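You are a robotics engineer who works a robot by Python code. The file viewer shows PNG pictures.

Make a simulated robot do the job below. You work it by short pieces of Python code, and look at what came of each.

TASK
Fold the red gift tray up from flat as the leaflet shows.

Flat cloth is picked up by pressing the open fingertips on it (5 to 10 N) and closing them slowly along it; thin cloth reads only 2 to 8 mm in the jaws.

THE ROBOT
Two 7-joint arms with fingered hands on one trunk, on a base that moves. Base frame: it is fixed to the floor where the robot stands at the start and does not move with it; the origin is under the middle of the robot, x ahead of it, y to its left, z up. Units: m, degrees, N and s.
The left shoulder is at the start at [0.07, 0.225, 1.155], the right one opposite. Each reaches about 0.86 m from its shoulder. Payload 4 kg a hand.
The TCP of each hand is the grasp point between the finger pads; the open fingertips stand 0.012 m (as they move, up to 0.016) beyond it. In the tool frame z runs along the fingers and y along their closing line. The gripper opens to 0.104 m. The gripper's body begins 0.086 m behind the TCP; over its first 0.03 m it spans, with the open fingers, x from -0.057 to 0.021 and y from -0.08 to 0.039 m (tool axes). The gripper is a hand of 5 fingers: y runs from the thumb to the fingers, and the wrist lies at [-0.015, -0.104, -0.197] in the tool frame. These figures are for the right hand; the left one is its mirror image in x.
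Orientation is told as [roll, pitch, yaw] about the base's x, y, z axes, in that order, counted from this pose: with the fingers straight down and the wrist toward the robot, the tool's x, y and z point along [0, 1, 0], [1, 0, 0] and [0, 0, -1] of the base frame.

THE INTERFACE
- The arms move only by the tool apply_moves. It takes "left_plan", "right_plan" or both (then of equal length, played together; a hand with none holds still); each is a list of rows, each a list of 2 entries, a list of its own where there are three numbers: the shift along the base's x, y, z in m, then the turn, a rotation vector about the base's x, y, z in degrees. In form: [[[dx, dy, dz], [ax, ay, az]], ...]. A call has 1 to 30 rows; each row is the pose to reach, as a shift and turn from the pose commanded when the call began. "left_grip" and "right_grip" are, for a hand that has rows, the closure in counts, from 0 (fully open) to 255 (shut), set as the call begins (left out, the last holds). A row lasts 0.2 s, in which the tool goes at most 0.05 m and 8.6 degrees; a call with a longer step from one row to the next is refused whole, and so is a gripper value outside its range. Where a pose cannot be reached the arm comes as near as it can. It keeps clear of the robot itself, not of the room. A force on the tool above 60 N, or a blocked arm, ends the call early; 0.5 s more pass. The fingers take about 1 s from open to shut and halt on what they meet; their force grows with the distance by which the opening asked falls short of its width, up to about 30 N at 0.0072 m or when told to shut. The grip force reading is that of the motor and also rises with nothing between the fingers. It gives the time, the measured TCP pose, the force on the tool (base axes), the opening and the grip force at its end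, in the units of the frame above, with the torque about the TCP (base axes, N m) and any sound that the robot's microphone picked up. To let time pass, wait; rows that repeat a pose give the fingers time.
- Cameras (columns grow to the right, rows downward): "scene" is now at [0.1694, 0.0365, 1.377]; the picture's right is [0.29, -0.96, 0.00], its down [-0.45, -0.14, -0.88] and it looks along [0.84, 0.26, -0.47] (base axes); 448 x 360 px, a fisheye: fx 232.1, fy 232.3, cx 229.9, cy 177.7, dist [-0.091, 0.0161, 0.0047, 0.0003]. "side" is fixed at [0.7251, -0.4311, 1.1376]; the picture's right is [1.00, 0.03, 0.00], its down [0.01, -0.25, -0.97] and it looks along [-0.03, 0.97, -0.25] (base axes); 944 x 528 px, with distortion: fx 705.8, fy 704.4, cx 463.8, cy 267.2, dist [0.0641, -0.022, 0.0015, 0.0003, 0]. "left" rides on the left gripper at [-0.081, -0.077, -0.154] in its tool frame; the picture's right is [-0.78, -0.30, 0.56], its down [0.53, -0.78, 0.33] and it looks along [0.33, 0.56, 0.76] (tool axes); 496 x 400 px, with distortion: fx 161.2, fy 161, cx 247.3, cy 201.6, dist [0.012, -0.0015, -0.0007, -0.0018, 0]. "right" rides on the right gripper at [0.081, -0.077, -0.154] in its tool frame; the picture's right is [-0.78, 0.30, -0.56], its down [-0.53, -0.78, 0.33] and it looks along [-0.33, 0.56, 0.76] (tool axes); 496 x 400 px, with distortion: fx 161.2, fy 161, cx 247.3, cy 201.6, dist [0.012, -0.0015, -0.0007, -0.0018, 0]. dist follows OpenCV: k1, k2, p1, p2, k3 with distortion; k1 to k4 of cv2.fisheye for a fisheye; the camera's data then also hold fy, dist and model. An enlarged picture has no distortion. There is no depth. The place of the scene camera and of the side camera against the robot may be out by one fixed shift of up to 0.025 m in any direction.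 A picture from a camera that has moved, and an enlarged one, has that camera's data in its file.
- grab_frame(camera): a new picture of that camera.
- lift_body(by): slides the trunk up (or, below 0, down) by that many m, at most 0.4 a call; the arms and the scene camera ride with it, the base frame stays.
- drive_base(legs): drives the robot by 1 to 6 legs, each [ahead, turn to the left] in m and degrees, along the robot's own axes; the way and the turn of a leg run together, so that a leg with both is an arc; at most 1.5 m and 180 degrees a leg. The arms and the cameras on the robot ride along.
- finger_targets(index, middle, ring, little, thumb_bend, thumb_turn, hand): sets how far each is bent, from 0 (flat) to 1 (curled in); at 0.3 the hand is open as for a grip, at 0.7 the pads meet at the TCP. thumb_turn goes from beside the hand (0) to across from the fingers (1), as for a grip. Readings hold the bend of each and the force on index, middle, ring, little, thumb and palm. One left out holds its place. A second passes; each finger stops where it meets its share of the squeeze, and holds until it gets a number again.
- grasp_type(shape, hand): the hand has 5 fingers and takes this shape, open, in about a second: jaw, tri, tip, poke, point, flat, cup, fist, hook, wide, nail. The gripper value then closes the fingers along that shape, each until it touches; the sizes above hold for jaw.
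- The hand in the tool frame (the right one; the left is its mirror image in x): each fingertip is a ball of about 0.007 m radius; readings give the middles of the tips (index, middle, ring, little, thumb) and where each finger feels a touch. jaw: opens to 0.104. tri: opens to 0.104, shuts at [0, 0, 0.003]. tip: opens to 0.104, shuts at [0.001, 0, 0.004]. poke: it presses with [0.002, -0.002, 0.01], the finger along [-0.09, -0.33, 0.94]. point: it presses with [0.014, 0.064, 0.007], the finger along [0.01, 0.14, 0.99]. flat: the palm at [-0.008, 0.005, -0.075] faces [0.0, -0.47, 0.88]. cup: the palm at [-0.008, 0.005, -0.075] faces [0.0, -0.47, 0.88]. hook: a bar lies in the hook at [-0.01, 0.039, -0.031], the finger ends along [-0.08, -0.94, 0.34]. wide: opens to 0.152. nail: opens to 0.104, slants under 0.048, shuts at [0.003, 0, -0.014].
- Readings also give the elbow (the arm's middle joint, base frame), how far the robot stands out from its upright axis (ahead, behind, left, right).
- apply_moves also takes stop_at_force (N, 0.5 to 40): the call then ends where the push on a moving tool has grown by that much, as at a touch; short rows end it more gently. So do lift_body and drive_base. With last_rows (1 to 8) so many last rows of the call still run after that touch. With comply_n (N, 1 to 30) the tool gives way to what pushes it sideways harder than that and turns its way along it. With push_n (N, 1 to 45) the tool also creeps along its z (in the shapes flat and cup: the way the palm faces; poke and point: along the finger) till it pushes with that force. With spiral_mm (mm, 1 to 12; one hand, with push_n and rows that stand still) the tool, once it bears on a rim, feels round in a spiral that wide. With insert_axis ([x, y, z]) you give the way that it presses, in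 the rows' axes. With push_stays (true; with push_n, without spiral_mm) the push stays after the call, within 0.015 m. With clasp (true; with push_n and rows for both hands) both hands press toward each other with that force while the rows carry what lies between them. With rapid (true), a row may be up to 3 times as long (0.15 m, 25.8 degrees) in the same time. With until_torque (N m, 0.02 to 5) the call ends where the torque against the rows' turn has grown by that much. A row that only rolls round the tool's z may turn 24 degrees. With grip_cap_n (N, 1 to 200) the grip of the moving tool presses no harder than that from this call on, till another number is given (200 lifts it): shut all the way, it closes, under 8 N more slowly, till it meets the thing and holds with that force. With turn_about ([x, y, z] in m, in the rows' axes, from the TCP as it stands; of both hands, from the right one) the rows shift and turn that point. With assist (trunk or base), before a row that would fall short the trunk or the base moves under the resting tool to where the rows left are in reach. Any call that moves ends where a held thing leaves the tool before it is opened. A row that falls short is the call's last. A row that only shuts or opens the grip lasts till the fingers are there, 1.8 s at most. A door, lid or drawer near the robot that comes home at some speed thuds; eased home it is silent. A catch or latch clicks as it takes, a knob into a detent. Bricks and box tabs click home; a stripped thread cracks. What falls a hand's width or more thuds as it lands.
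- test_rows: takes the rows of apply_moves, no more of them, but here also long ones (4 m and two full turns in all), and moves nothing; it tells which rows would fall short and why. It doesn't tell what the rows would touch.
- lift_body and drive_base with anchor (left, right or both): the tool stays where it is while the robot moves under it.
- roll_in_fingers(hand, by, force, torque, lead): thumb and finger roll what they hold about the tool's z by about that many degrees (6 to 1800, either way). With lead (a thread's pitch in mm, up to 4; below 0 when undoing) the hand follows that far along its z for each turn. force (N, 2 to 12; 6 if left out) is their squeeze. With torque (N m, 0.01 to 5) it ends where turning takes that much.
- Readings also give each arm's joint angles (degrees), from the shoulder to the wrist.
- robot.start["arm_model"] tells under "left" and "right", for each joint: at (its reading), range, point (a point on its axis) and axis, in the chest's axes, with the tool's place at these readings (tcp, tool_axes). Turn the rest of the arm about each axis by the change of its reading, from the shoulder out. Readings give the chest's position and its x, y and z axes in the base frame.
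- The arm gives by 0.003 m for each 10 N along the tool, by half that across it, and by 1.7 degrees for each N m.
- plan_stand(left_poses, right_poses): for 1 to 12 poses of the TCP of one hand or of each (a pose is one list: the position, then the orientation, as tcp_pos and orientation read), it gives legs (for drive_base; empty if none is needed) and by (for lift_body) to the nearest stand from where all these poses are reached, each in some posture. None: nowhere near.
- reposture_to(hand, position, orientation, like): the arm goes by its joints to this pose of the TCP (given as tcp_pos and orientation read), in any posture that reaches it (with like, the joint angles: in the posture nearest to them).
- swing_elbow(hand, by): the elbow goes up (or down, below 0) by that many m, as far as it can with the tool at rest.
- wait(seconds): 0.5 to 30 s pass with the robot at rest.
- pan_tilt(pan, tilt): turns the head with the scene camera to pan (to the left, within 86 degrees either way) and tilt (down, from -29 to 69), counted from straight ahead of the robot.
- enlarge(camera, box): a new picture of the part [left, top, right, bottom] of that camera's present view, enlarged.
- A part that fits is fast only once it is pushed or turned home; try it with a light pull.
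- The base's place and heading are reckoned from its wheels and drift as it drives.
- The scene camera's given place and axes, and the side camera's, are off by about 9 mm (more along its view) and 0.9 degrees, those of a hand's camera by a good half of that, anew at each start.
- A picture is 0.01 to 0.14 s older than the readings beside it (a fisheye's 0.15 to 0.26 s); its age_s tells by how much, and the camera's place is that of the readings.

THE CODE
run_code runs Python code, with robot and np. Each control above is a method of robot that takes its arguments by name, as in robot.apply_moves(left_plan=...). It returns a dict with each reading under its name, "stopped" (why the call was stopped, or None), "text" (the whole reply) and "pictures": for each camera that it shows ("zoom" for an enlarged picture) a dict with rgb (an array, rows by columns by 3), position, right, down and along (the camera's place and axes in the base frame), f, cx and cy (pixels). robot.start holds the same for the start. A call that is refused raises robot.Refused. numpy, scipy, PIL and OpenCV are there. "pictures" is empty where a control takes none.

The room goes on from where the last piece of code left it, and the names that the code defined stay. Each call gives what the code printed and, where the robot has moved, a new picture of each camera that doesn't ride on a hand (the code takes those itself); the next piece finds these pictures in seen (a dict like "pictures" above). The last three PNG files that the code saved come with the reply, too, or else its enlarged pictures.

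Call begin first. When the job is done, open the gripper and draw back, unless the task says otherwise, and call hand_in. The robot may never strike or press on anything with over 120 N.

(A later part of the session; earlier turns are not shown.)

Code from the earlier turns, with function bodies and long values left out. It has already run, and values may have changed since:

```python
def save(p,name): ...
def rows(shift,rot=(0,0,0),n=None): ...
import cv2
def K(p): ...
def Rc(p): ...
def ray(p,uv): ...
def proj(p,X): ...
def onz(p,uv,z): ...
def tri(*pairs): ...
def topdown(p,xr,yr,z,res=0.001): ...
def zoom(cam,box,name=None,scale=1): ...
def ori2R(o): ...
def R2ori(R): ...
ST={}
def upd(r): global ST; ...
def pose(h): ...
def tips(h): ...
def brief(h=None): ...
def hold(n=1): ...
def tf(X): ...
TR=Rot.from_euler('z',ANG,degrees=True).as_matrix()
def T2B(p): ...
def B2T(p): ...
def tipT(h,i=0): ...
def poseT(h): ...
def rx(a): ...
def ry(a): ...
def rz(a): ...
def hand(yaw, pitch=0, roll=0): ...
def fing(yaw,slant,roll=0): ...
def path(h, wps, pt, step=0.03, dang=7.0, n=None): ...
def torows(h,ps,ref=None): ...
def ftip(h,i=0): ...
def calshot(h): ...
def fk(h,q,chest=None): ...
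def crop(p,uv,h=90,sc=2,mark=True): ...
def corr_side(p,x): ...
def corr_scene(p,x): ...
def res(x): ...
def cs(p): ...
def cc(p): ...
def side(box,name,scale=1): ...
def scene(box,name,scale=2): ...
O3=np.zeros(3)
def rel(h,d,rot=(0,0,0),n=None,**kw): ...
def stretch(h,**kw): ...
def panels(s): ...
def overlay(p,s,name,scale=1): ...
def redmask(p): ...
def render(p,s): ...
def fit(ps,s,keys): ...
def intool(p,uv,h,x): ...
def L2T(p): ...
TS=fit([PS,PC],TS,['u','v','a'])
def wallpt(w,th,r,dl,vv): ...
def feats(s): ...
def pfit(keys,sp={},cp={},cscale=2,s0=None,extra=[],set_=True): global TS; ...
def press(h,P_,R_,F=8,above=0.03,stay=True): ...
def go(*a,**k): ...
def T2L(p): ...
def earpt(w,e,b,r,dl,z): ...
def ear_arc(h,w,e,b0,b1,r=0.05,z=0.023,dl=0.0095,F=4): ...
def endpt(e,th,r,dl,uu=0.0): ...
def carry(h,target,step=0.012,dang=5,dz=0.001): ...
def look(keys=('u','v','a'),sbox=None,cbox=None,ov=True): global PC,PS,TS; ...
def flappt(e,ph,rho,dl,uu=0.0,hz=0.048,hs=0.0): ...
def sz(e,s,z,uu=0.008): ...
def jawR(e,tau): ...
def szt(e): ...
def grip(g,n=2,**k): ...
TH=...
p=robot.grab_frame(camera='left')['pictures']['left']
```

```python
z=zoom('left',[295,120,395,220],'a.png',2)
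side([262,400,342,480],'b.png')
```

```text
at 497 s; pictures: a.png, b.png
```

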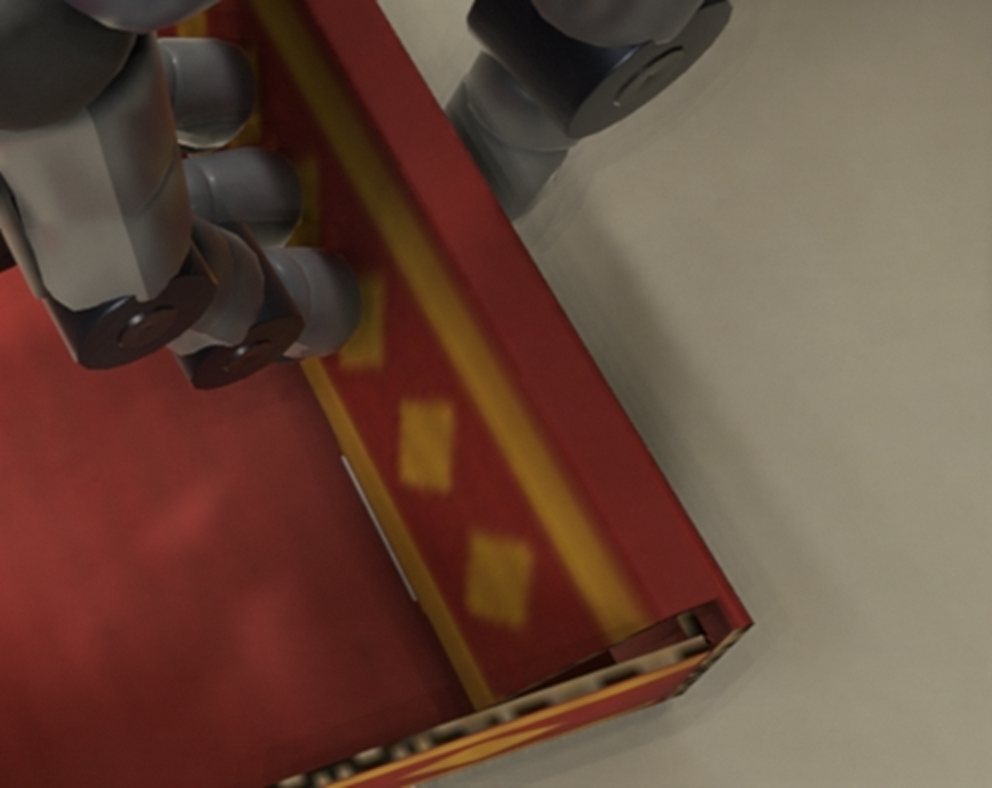

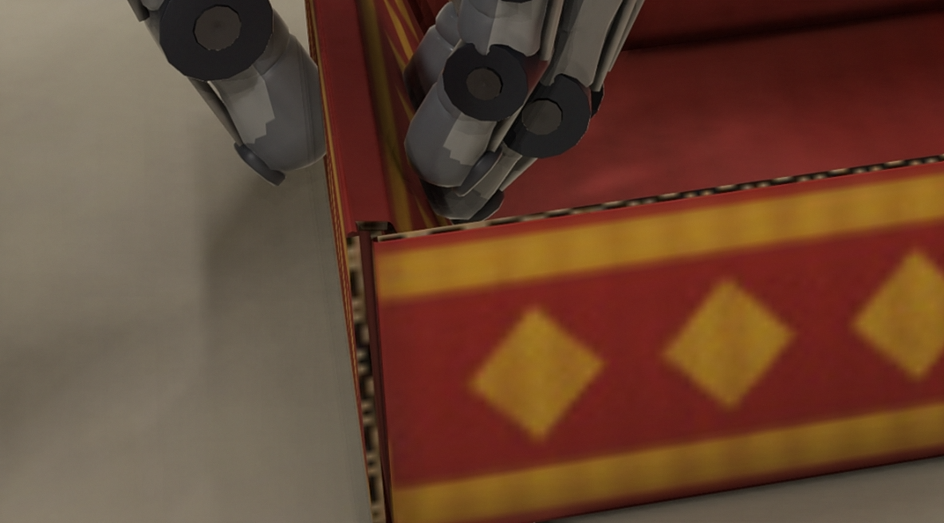

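```python
grip(203)
go('right',[(sz('L',-0.0095,0.028),jawR('L',0))],pt=O3,step=0.002,quiet=True)
go('right',[(sz('L',-0.0095,0.0155),jawR('L',0))],pt=O3,step=0.002); print(szt('L')[[0,1,4]])
go('right',[(sz('L',-0.0075,0.0155),jawR('L',0))],pt=O3,step=0.002,quiet=True)
grip(215); print(szt('L')[[0,1,4]])
go('right',[(sz('L',-0.005,0.0165),jawR('L',0))],pt=O3,step=0.002,quiet=True)
grip(245,n=4); print(szt('L')[[0,1,4]]); brief('right')
z=zoom('left',[295,120,395,220],'a.png',2)
```

```text
grip 203 0.0209 ff [0.5, 0.1, 0.3, 0.1, 0.0, 0.0] F [0.7 0.9 0.4] 
right pt [-0.1949  0.0106  0.8193] F_T [-2.8  0.3  3.5] ff [0.5, 0.2, 0.1, 0.1, 4.0, 0.1] elb [-0.49 -0.24  0.93] q [17, -1, -49, 98, -15, -85, 47]
[[-0.028   0.0139  0.0137]
 [-0.0278  0.0138 -0.0023]
 [ 0.0045  0.016   0.0082]]
grip 215 0.0181 ff [4.6, 2.2, 0.6, 0.0, 9.3, 0.1] F [-3.6 -0.1  2.8] 
[[-0.0225  0.0117  0.0141]
 [-0.0227  0.0129 -0.0022]
 [ 0.0052  0.0135  0.0099]]
grip 245 0.0156 ff [7.0, 3.4, 1.4, 0.0, 11.7, 0.0] F [-0.8  1.2  1.4] 
[[-0.02    0.0104  0.0135]
 [-0.0203  0.0106 -0.0047]
 [ 0.0064  0.0128  0.008 ]]
right [0.5281, 0.1917, 0.8163] [-0.3, -0.5, 19.2] F [-1.2, 0.9, 1.4] ff [7.0, 3.4, 1.4, 0.0, 11.7, 0.0] op 0.0156
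  > left_touch: [[-0.0117, 0.0682, 0.0054], -, -, -, -]
  > right_touch: [[0.0074, 0.0113, 0.005], [-0.011, 0.0114, 0.0056], [-0.0272, 0.0085, 0.0021], -, [0.0005, -0.0058, 0.0022]]
at 505 s; pictures: scene, side, a.png
```

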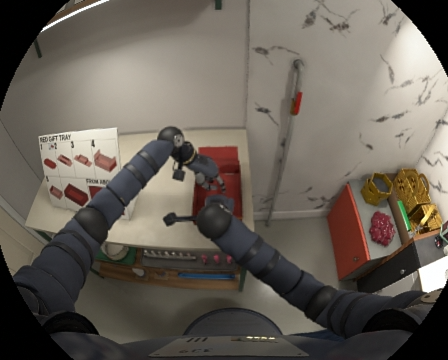

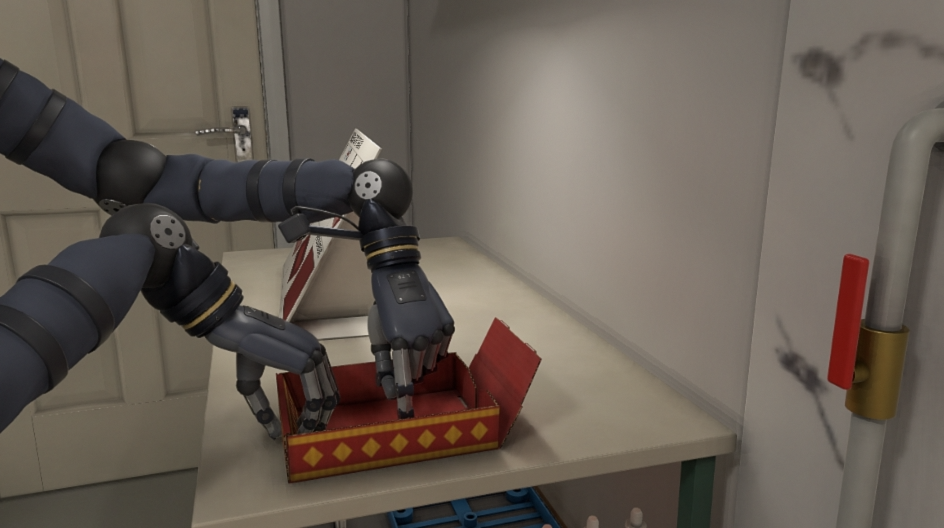

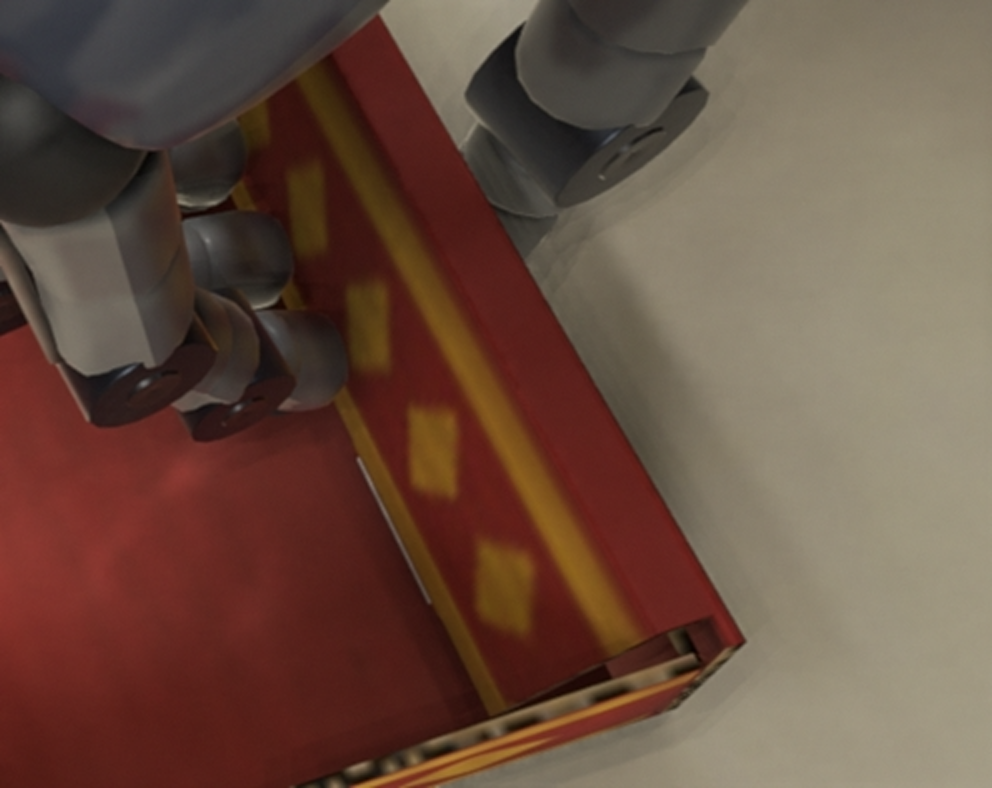

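```python
TH=ftip('right',4); p0=tipT('right',4)
go('right',[(p0+np.array([-0.0005,0,0.001]),jawR('L',6))],pt=TH,step=0.002,dang=1,right_grip=255,grip_cap_n=18)
upd(robot.wait(seconds=0.6)); print(szt('L')[[0,1,4]]); brief('right')
z=zoom('left',[295,120,395,220],'a.png',2)
side([262,400,342,480],'b.png')
```

```text
right pt [-0.2104  0.0113  0.8131] F_T [-2.7  0.5 -3.1] ff [6.1, 2.6, 0.8, 0.7, 12.7, 0.0] elb [-0.5  -0.25  0.92] q [14, 1, -51, 100, -20, -81, 50]
[[-0.0142  0.0119  0.0128]
 [-0.014   0.0111 -0.004 ]
 [ 0.0018  0.0131  0.0106]]
right [0.5265, 0.193, 0.816] [0.4, -5.6, 19.7] F [-4.4, 0.7, -2.4] ff [6.2, 2.3, 0.3, 1.2, 13.4, 0.0] op 0.0072
  > left_touch: [[-0.0148, 0.0696, 0.0051], -, -, -, -]
  > right_touch: [[0.0056, 0.0059, 0.0026], [-0.0112, 0.0049, 0.0035], -, [-0.0415, 0.0061, -0.0125], [0.0011, -0.0013, 0.0025]]
at 508 s; pictures: scene, side, a.png, b.png
```

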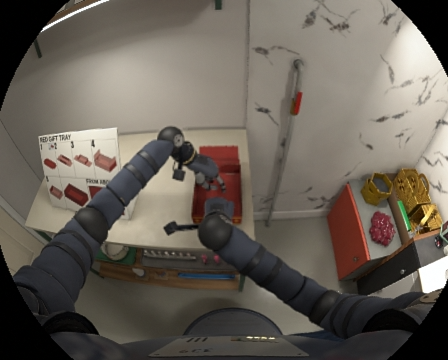

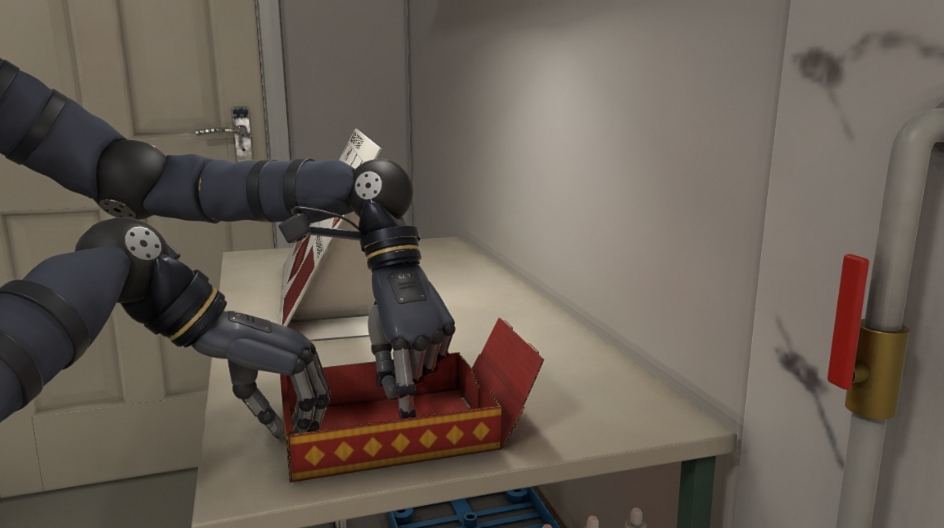

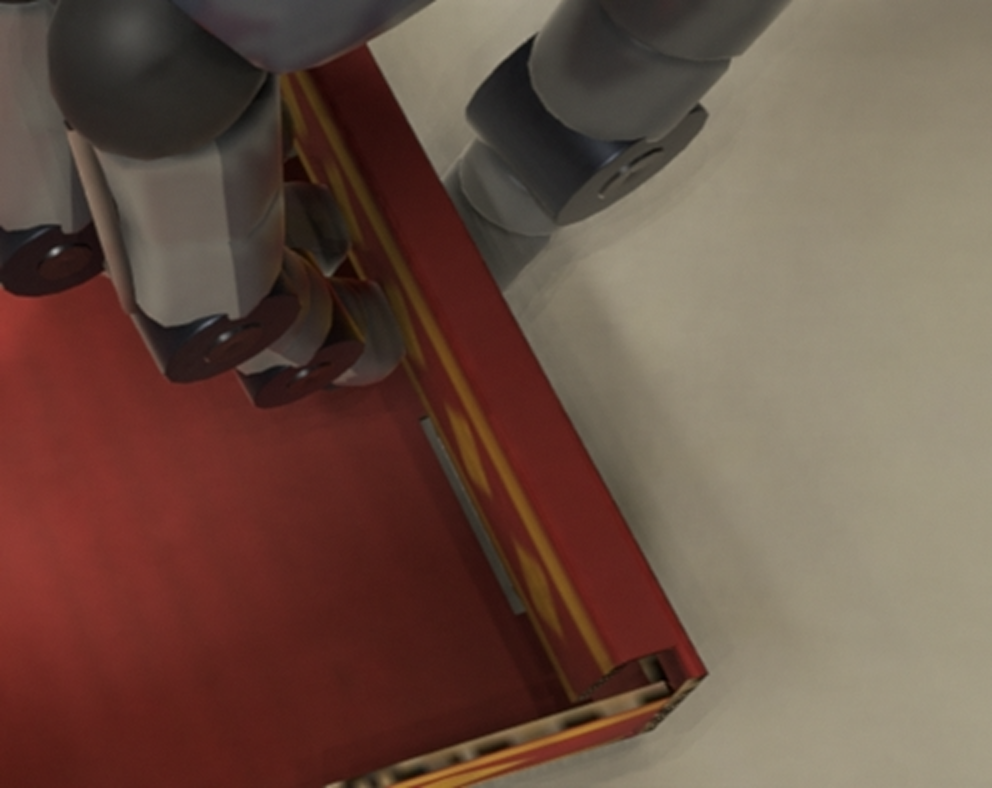

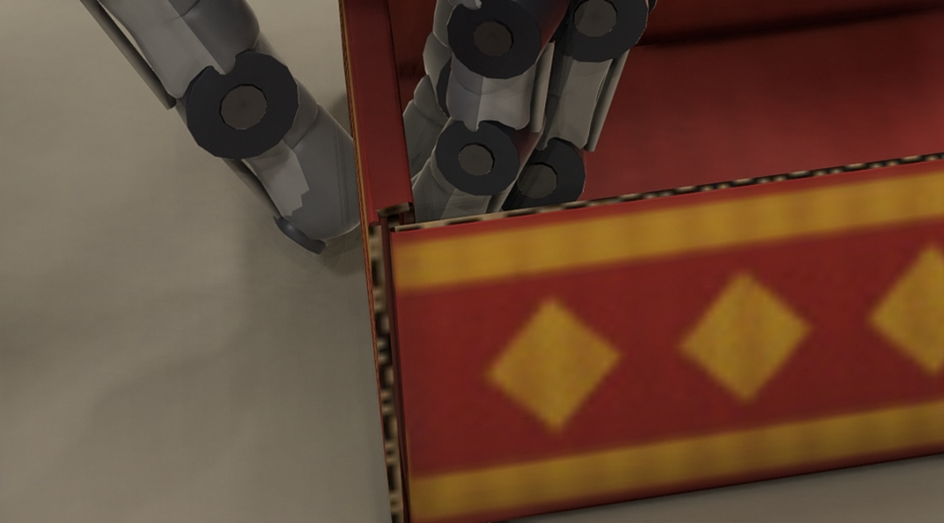

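```python
def snd():
    known=('clock','left_','right_','trunk travel','robot x','stands out','chest','head pan','right joints','left joints')
    for l in ST['text'].split('\n'):
        if not l.startswith(known): print('  >>',l)
snd()
go('right',[(sz('L',-0.004,0.0145),jawR('L',0))],pt=O3,step=0.002,dang=1,grip_cap_n=8); snd()
print(szt('L')[[0,1,4]])
for g in (232,222,205,180):
    grip(g,n=3); snd()
z=zoom('left',[295,120,395,220],'a.png',2)
side([262,400,342,480],'b.png')
```

```text
right pt [-0.1993  0.0099  0.817 ] F_T [-2.7  2.1 -0.6] ff [2.2, 0.8, 0.0, 0.0, 6.2, 0.1] elb [-0.49 -0.24  0.92] q [16, -1, -49, 99, -16, -85, 47]
  > heard: click, click
  >> heard: click, click
[[-0.015   0.0115  0.0146]
 [-0.0154  0.0128 -0.0033]
 [ 0.003   0.0133  0.0096]]
grip 232 0.0089 ff [0.1, 0.3, 0.1, 0.0, 0.9, 0.0] F [-0.6 -0.5 -0.1] 
  > heard: click, click
  >> heard: click, click
grip 222 0.0133 ff [0.0, 0.0, 0.0, 0.1, 0.1, 0.0] F [-0.6 -0.1 -0.8] 
grip 205 0.0207 ff [0.0, 0.0, 0.0, 0.1, 0.0, 0.0] F [-0.2  0.1  0.6] 
grip 180 0.0309 ff [0.1, 0.0, 0.0, 0.1, 0.0, 0.0] F [-0.2 -0.3 -0.5]
at 514 s; pictures: scene, side, a.png, b.png
```

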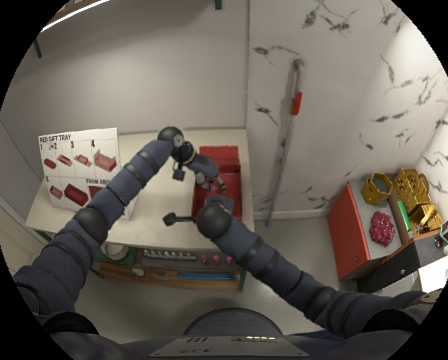

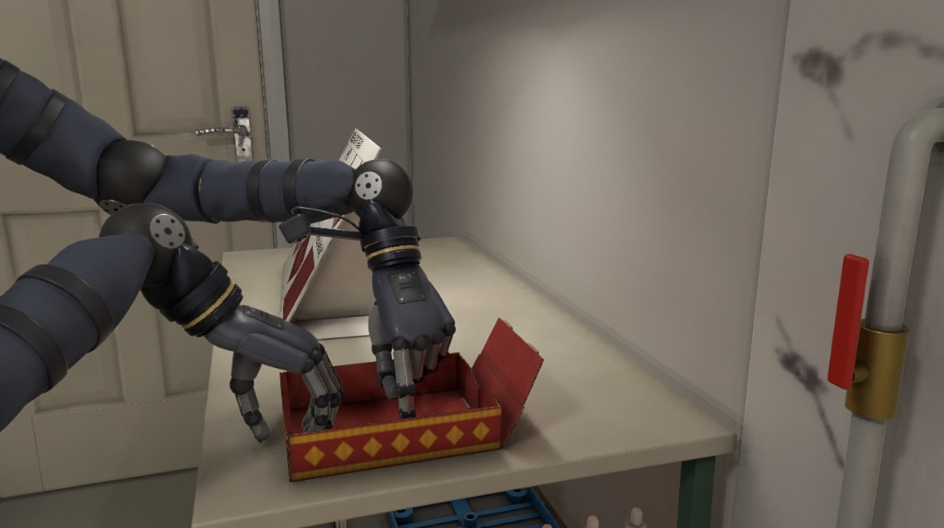

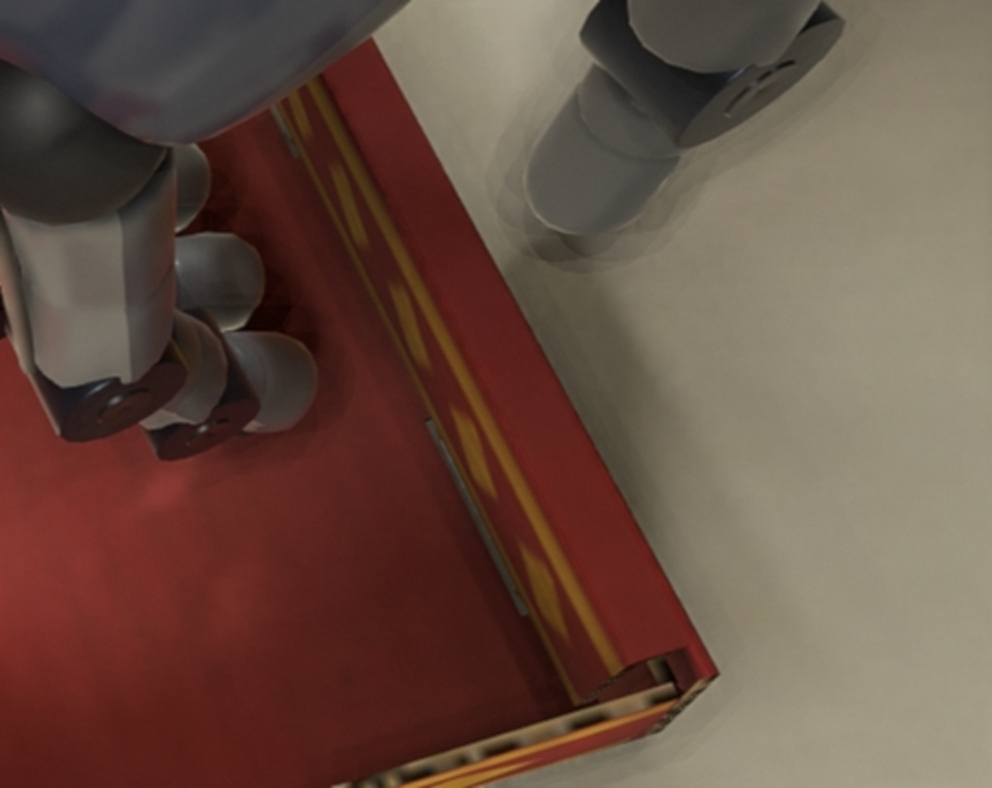

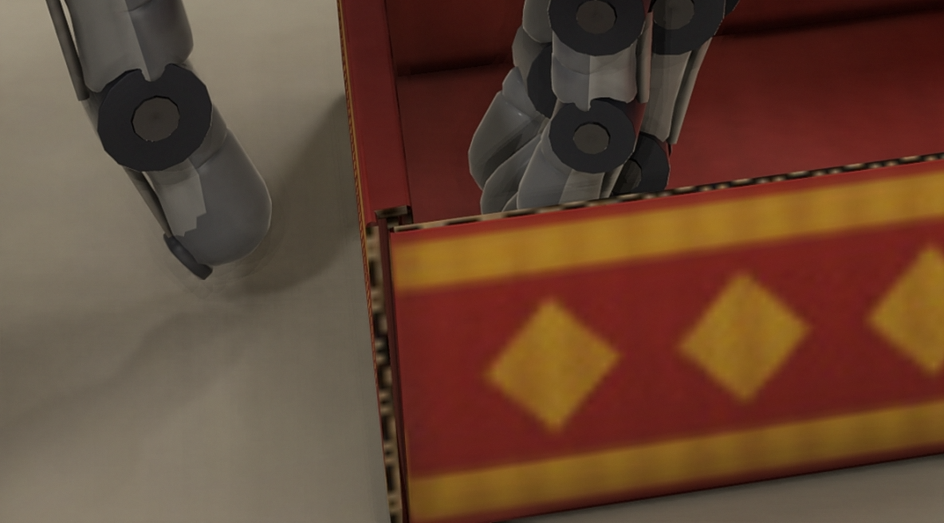

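```python
rel('right',[0,0,0.08],n=6); snd()
go('right',[((-0.2,-0.17,0.94),hand(50,0))],pt=O3)
rel('left',[0,0,0.09])
go('left',[((-0.20,0.17,0.96),hand(-40,10))])
TS.update(EL=90,fL=178); TS['u']+=0.003
look(keys=None,ov=False)
```

```text
right tcp [-0.1986  0.0101  0.8979] F_T [ 0.3 -0.2  0.1] ff [0.0, 0.0, 0.0, 0.0, 0.0, 0.1] elb [-0.44 -0.24  0.95]
right pt [-0.2014 -0.1698  0.9401] F_T [-0.7  0.4  0.5] ff [0.1, 0.0, 0.0, 0.0, 0.0, 0.0] elb [-0.45 -0.47  1.02] q [28, 40, -33, 120, 54, -78, 0]
left tcp [-0.0817  0.0513  0.9025] F_T [ 0.4 -0.4  0.2] ff [0.0, 0.0, 0.0, 0.0, 0.0, 0.0] elb [-0.33  0.28  1.06]
left pt [-0.2019  0.1684  0.9606] F_T [ 0.  -0.5  0.3] ff [0.0, 0.1, 0.0, 0.0, 0.0, 0.0] elb [-0.51  0.47  1.09] q [25, 60, -24, 125, 67, -81, 4]
{'u': -0.1014, 'v': 0.003, 'a': 90.7729, 'wN': 91, 'wF': 90, 'eNR': 85, 'eFR': 85, 'eNL': 82, 'eFL': 85, 'ER': 58, 'fR': 10, 'EL': 90, 'fL': 178}
at 521 s; pictures: scene, side, a.png, b.png
```

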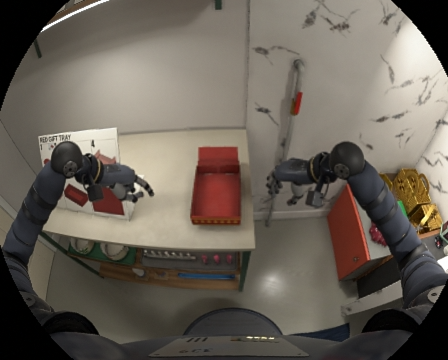

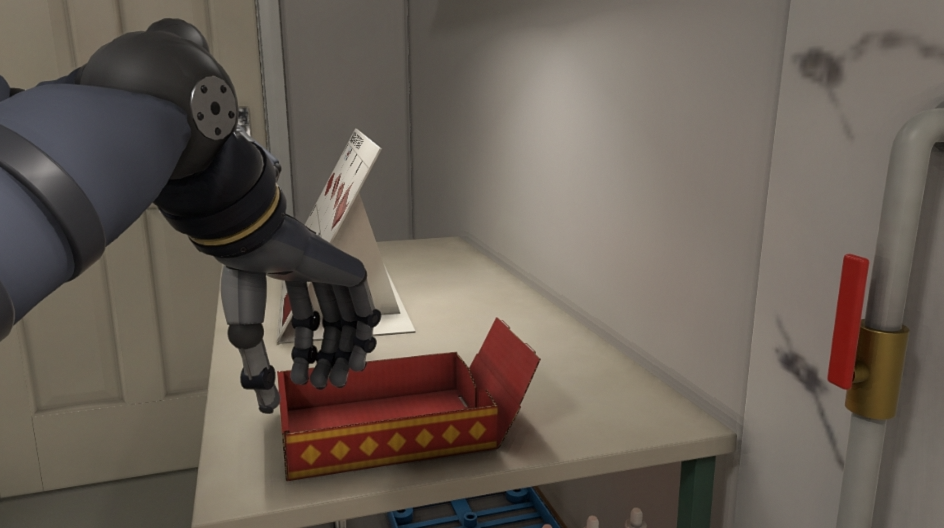

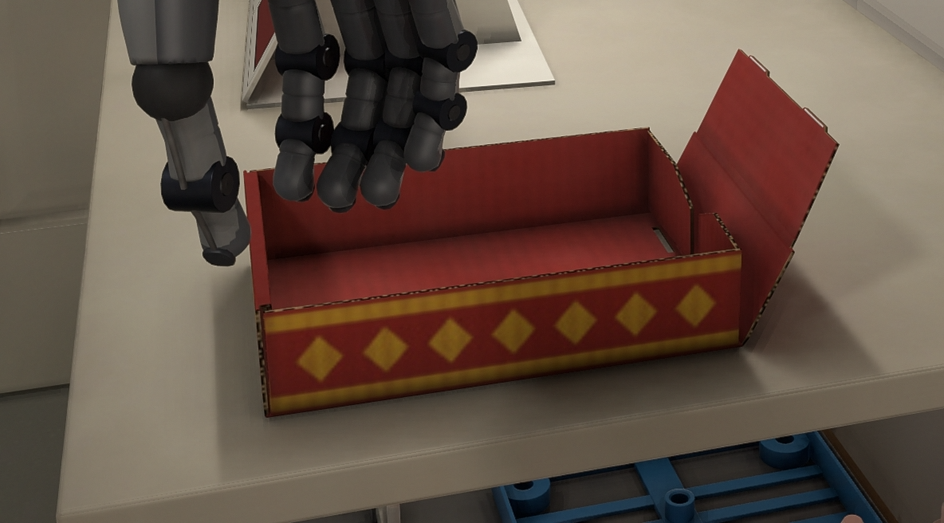

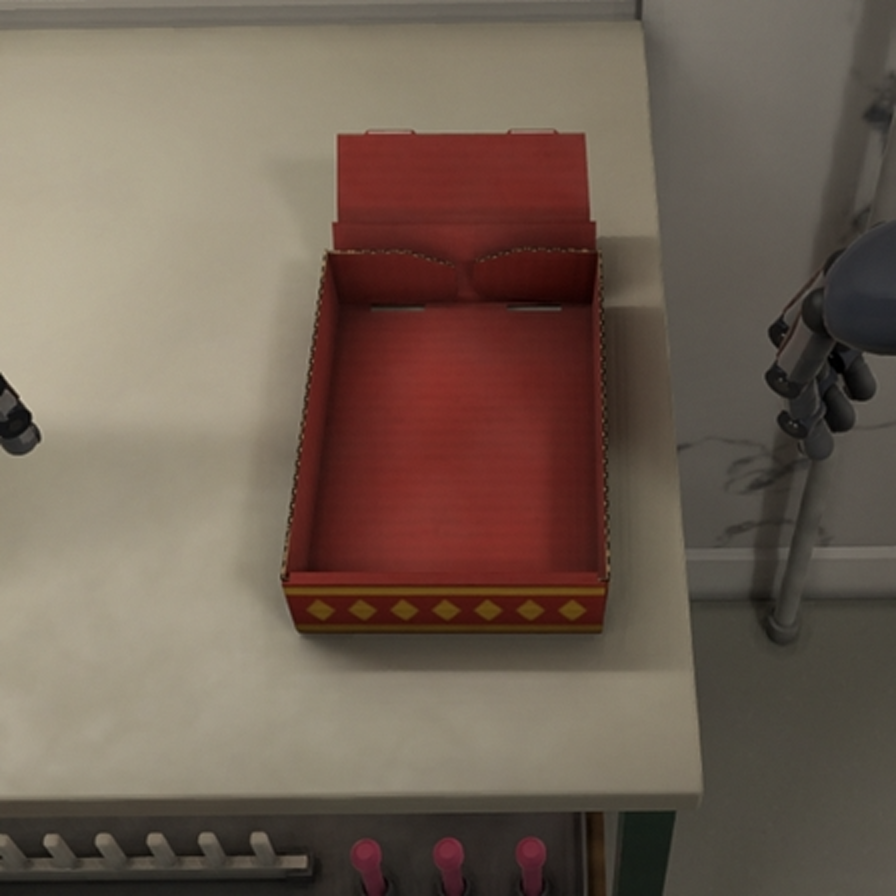

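```python
pfit(['u','v','a','wN','wF'],sp={'wNR':(741,251),'wFR':(649,128),'wNL':(266,311),'bNL':(268,416),'bNR':(741,345)},cp={'wFR':(328,253),'wNR':(600,251),'wNL':(609,579),'wFL':(283,579),'sFR':(398,308),'sNR':(534,308)})
upd(robot.apply_moves(right_plan=hold(2),right_grip=165))
RP=hand(TS['a'],0)
go('right',[(L2T([-0.072,0.01,0.12]),RP),(L2T([-0.072,0.01,0.06]),RP)],pt=O3)
go('right',[(L2T([-0.072,0.01,0.031]),RP)],pt=O3,step=0.006,stop_at_force=3)
upd(robot.apply_moves(right_plan=hold(8),right_grip=255,grip_cap_n=6)); upd(robot.wait(seconds=0.6)); brief('right')
look(keys=('u','v','a'))
```

```text
{'u': -0.1023, 'v': 0.0059, 'a': 89.13, 'wN': 87.7607, 'wF': 89.8523, 'eNR': 85, 'eFR': 85, 'eNL': 82, 'eFL': 85, 'ER': 58, 'fR': 10, 'EL': 90, 'fL': 178} res mm [ 0.4  0.2  0.2  0.7 -0.9  1.5  0.1 -0.2  0.4 -0.1 -0.5 -0.8 -0.2 -0.6
 -0.7  0.2  0.2  0.4  0.2  0.4 -0.1  0. ]
right pt [-0.1135 -0.067   0.8602] F_T [ 0.7  0.1 -0.1] ff [0.0, 0.0, 0.0, 0.1, 0.0, 0.1] elb [-0.35 -0.34  1.02] q [45, 17, -46, 74, 71, -76, -54]
right pt [-0.1125 -0.064   0.8326] F_T [ 0.5 -0.5 -0.6] ff [0.1, 0.1, 0.1, 0.0, 0.1, 0.0] elb [-0.36 -0.34  1.02] q [44, 16, -46, 70, 71, -73, -56]
right [0.634, 0.1515, 0.8327] [0.4, -0.2, 107.8] F [-0.8, 1.1, -0.3] ff [4.1, 0.0, 1.1, 0.2, 5.4, 0.0] op 0.001
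  > right_touch: [[0.0072, -0.0001, 0.0042], -, [-0.0268, -0.0026, 0.001], -, [-0.0002, -0.0031, 0.0021]]
{'u': -0.0994, 'v': 0.0069, 'a': 85.9643, 'wN': 87.7607, 'wF': 89.8523, 'eNR': 85, 'eFR': 85, 'eNL': 82, 'eFL': 85, 'ER': 58, 'fR': 10, 'EL': 90, 'fL': 178}
at 530 s; pictures: scene, side, a.png, b.png
```

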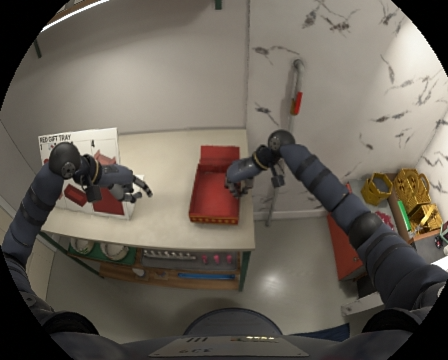

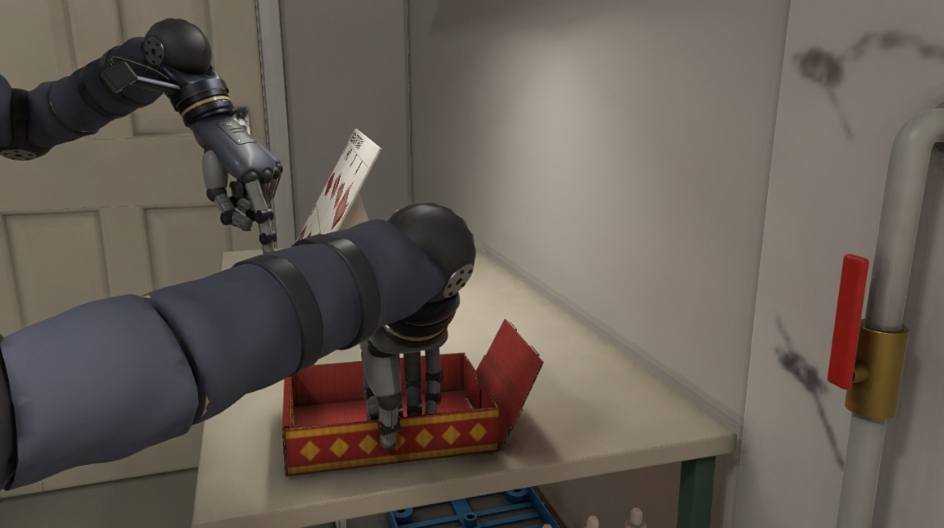

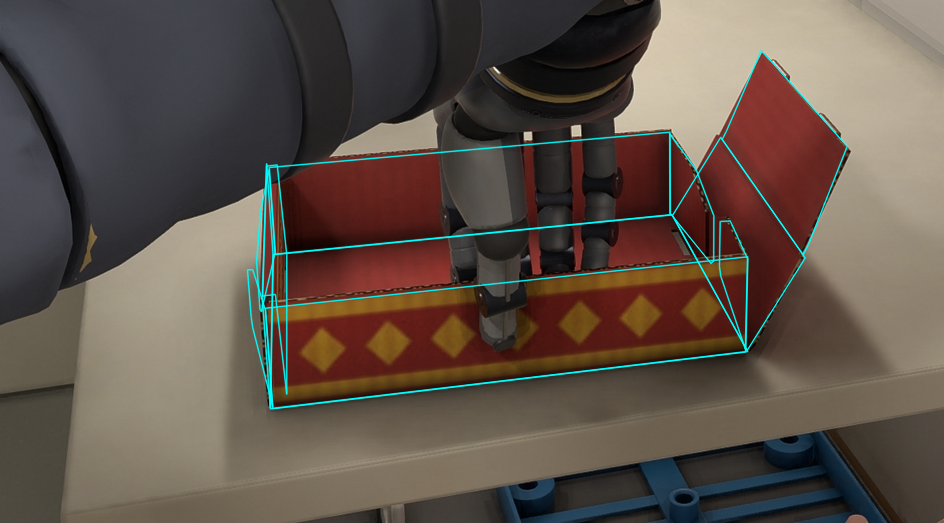

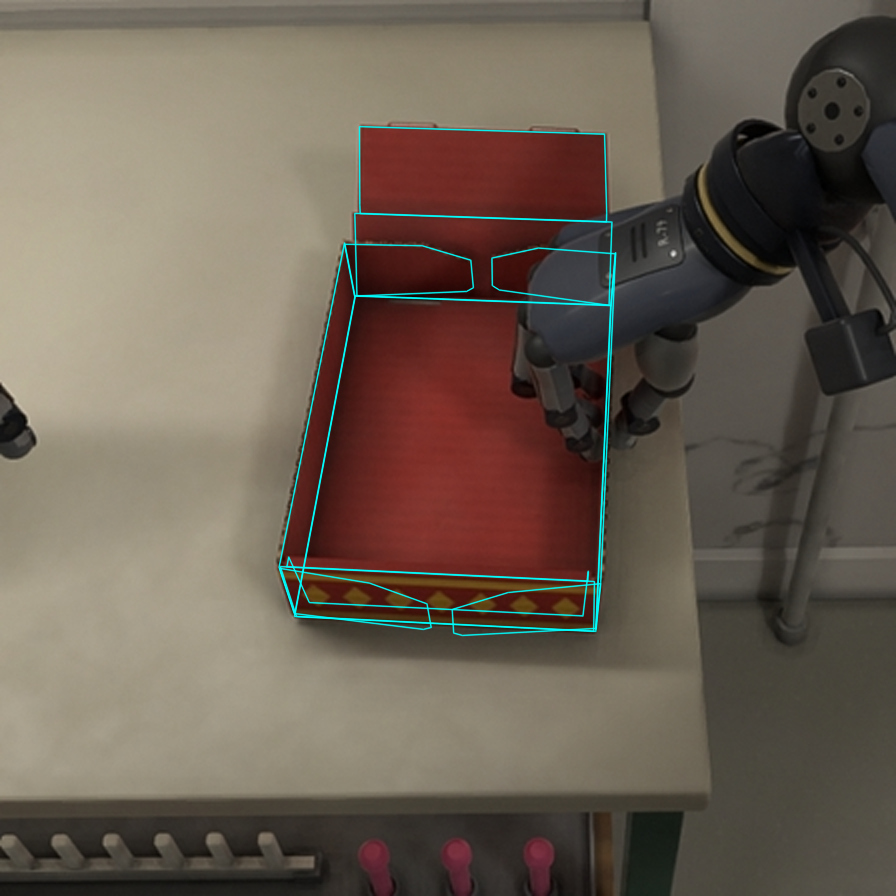

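```python
TS.update(eNL=90,eFL=90)
carry('right',(-0.135,0.025,-8),dz=0.0005); snd()
upd(robot.apply_moves(right_plan=hold(5),right_grip=175))
rel('right',[0,0,0.10]); snd()
go('right',[((-0.2,-0.2,0.96),hand(55,0))],pt=O3)
look(keys=('u','v','a'))
```

```text
right pt [-0.1354  0.0247  0.8014] F_T [-0.5  0.8 -0.8] ff [4.0, 0.1, 1.2, 0.3, 5.3, 0.0] elb [-0.45 -0.23  0.94] q [23, -3, -57, 95, -14, -93, 60]
right tcp [-0.2053  0.0419  0.9339] F_T [-0.6 -0.6  0.1] ff [0.0, 0.0, 0.1, 0.0, 0.0, 0.1] elb [-0.38 -0.24  0.99]
right pt [-0.1988 -0.1998  0.9592] F_T [ 0.6 -0.  -0.7] ff [0.0, 0.0, 0.0, 0.1, 0.0, 0.0] elb [-0.45 -0.52  1.08] q [38, 53, -42, 119, 68, -68, -4]
{'u': -0.1362, 'v': 0.027, 'a': -6.7832, 'wN': 87.7607, 'wF': 89.8523, 'eNR': 85, 'eFR': 85, 'eNL': 90, 'eFL': 90, 'ER': 58, 'fR': 10, 'EL': 90, 'fL': 178}
at 540 s; pictures: scene, side, a.png, b.png
```

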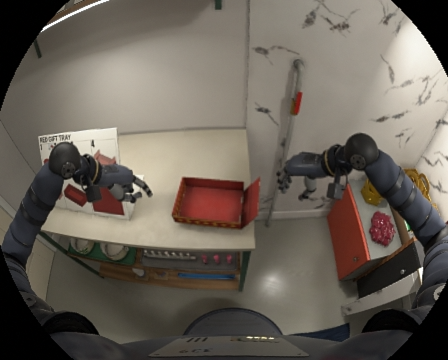

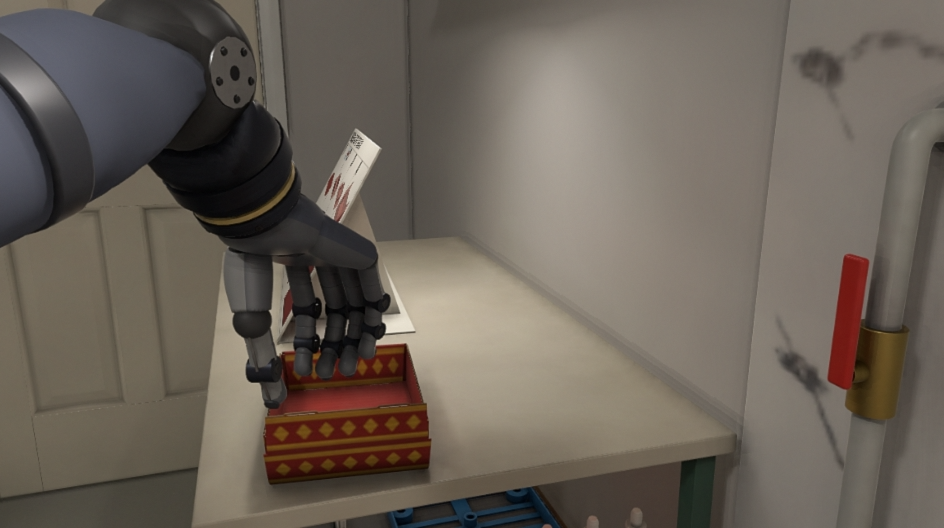

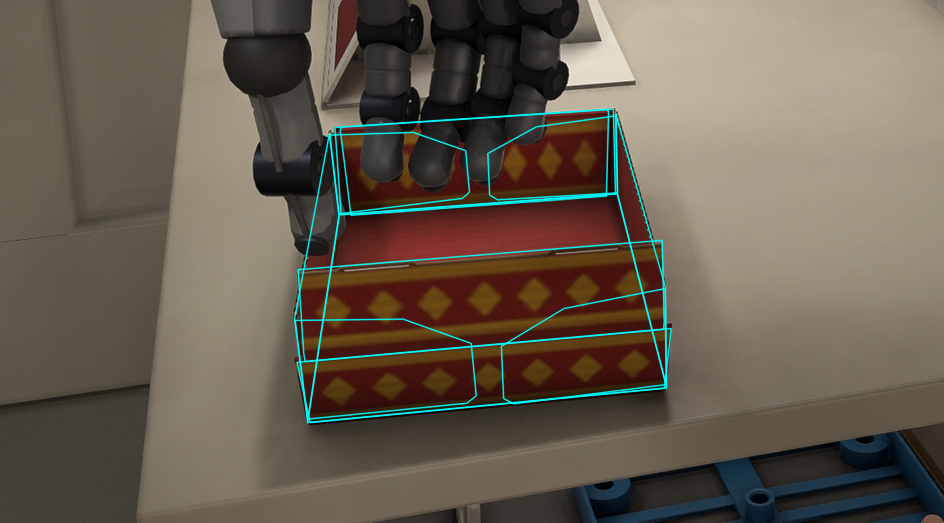

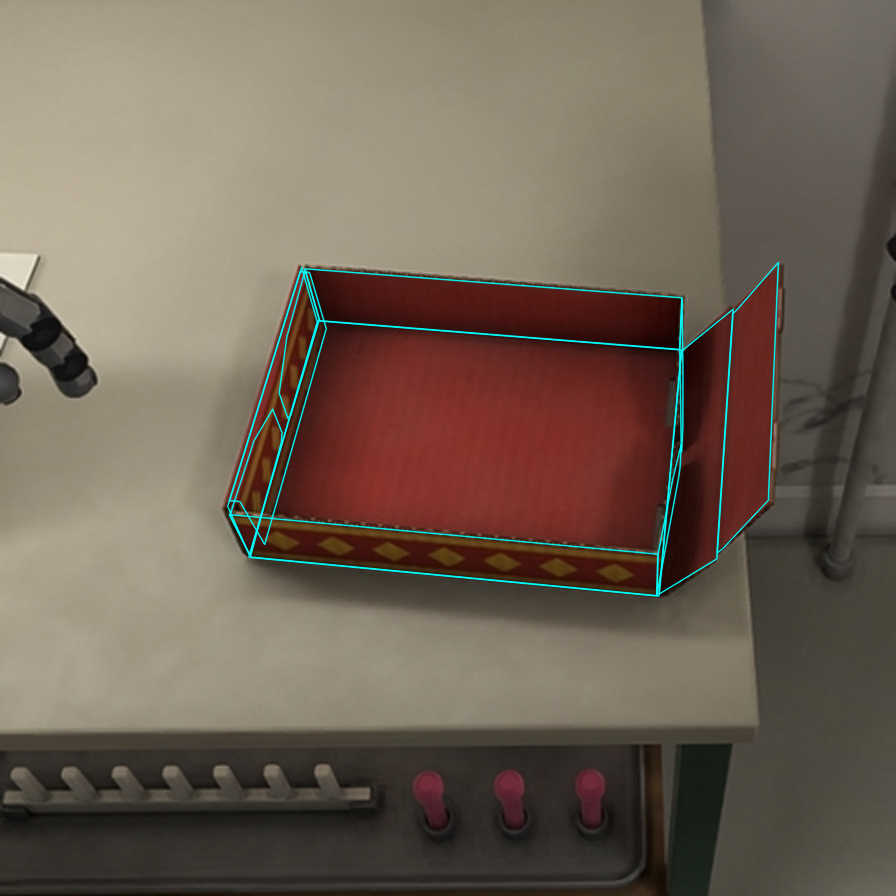

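```python
go('left',[(L2T([-0.012,0.005,0.11]),hand(-78,15))])
press('left',L2T([-0.012,0.005,0]),hand(-78,15),F=10,above=0.05)
upd(robot.grasp_type(shape='flat',hand='right')); upd(robot.wait(seconds=1.2)); MT=ftip('right',1); print(ST['right_fingertips'])
look(keys=('u','v','a'),ov=False)
YA=TS['a']+90+5; RF=hand(YA,-12)
go('right',[(L2T([0,-0.19,0.10]),RF),(L2T([0,-0.17,0.03]),RF),(endpt('R',48,0.035,0.012),RF)],pt=MT)
go('right',[(endpt('R',th,0.034,0.009),None) for th in (55,62,69,76,82,86)],pt=MT,step=0.003,stop_at_force=5)
print(T2L(B2T(tips('right'))))
go('right',[(L2T([0,-0.113,0.04]),RF),(L2T([0,-0.113,0.08]),RF)],pt=MT,step=0.005,stop_at_force=5)
go('right',[(flappt('R',ph,0.033,0.0095),None) for ph in range(5,51,5)],pt=MT,step=0.004,stop_at_force=6)
TS.update(ER=90,fR=50); look(keys=None,ov=False)
```

```text
left pt [-0.1451  0.0318  0.9131] F_T [-0.3 -0.9 -0.6] ff [0.0, 0.0, 0.1, 0.0, 0.0, 0.1] elb [-0.36  0.34  1.06] q [49, 29, -46, 93, 67, -90, -31]
STOPPED stopped in row 8 (left hand): the force on the tool changed by as much as was asked; the commanded pose now lies on the row's line, as far along as the tool got
left tcp [-0.1468  0.0958  0.8245] F_T [ 0.5  1.6 10.8] ff [11.1, 0.1, 0.1, 0.1, 0.0, 0.0] elb [-0.4   0.34  1.02]
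[-0.1485  0.0339  0.8099] ['left_touch: [[-0.0119, 0.0684, 0.0048], -, -, -, -]'] [-0.0144, 0.062, -0.0001]
[[0.0108, 0.0935, -0.0208], [-0.0117, 0.1061, -0.0207], [-0.0317, 0.0942, -0.0193], [-0.0551, 0.0753, -0.0365], [0.04, 0.0562, -0.0471]]
{'u': -0.1362, 'v': 0.027, 'a': -6.8193, 'wN': 87.7607, 'wF': 89.8523, 'eNR': 85, 'eFR': 85, 'eNL': 90, 'eFL': 90, 'ER': 58, 'fR': 10, 'EL': 90, 'fL': 178}
right pt [-0.1518 -0.1064  0.8187] F_T [-0.1  0.  -0.2] ff [0.1, 0.1, 0.0, 0.0, 0.0, 0.1] elb [-0.44 -0.45  1.01] q [30, 37, -43, 74, 96, -65, -81]
right pt [-0.1504 -0.0838  0.8356] F_T [-0.8 -4.3 -0.6] ff [0.0, 3.8, 0.1, 0.1, 0.0, 0.1] elb [-0.44 -0.45  1.01] q [32, 36, -45, 78, 95, -64, -76]
[[-0.0222 -0.1255  0.0331]
 [-0.0023 -0.1125  0.033 ]
 [ 0.0201 -0.1211  0.0308]
 [ 0.0451 -0.1413  0.0432]
 [-0.0478 -0.1703  0.0494]]
right pt [-0.1485 -0.0845  0.8807] F_T [-0.2  0.6 -0.3] ff [0.0, 0.3, 0.1, 0.0, 0.0, 0.1] elb [-0.43 -0.46  1.03] q [34, 39, -44, 84, 95, -66, -70]
right pt [-0.1455 -0.0522  0.8792] F_T [-1.3 -1.4  0.3] ff [0.1, 1.8, 0.0, 0.1, 0.1, 0.1] elb [-0.42 -0.45  1.02] q [35, 36, -46, 84, 92, -65, -66]
{'u': -0.1362, 'v': 0.027, 'a': -6.8193, 'wN': 87.7607, 'wF': 89.8523, 'eNR': 85, 'eFR': 85, 'eNL': 90, 'eFL': 90, 'ER': 90, 'fR': 50, 'EL': 90, 'fL': 178}
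at 560 s; pictures: scene, side, a.png, b.png
```

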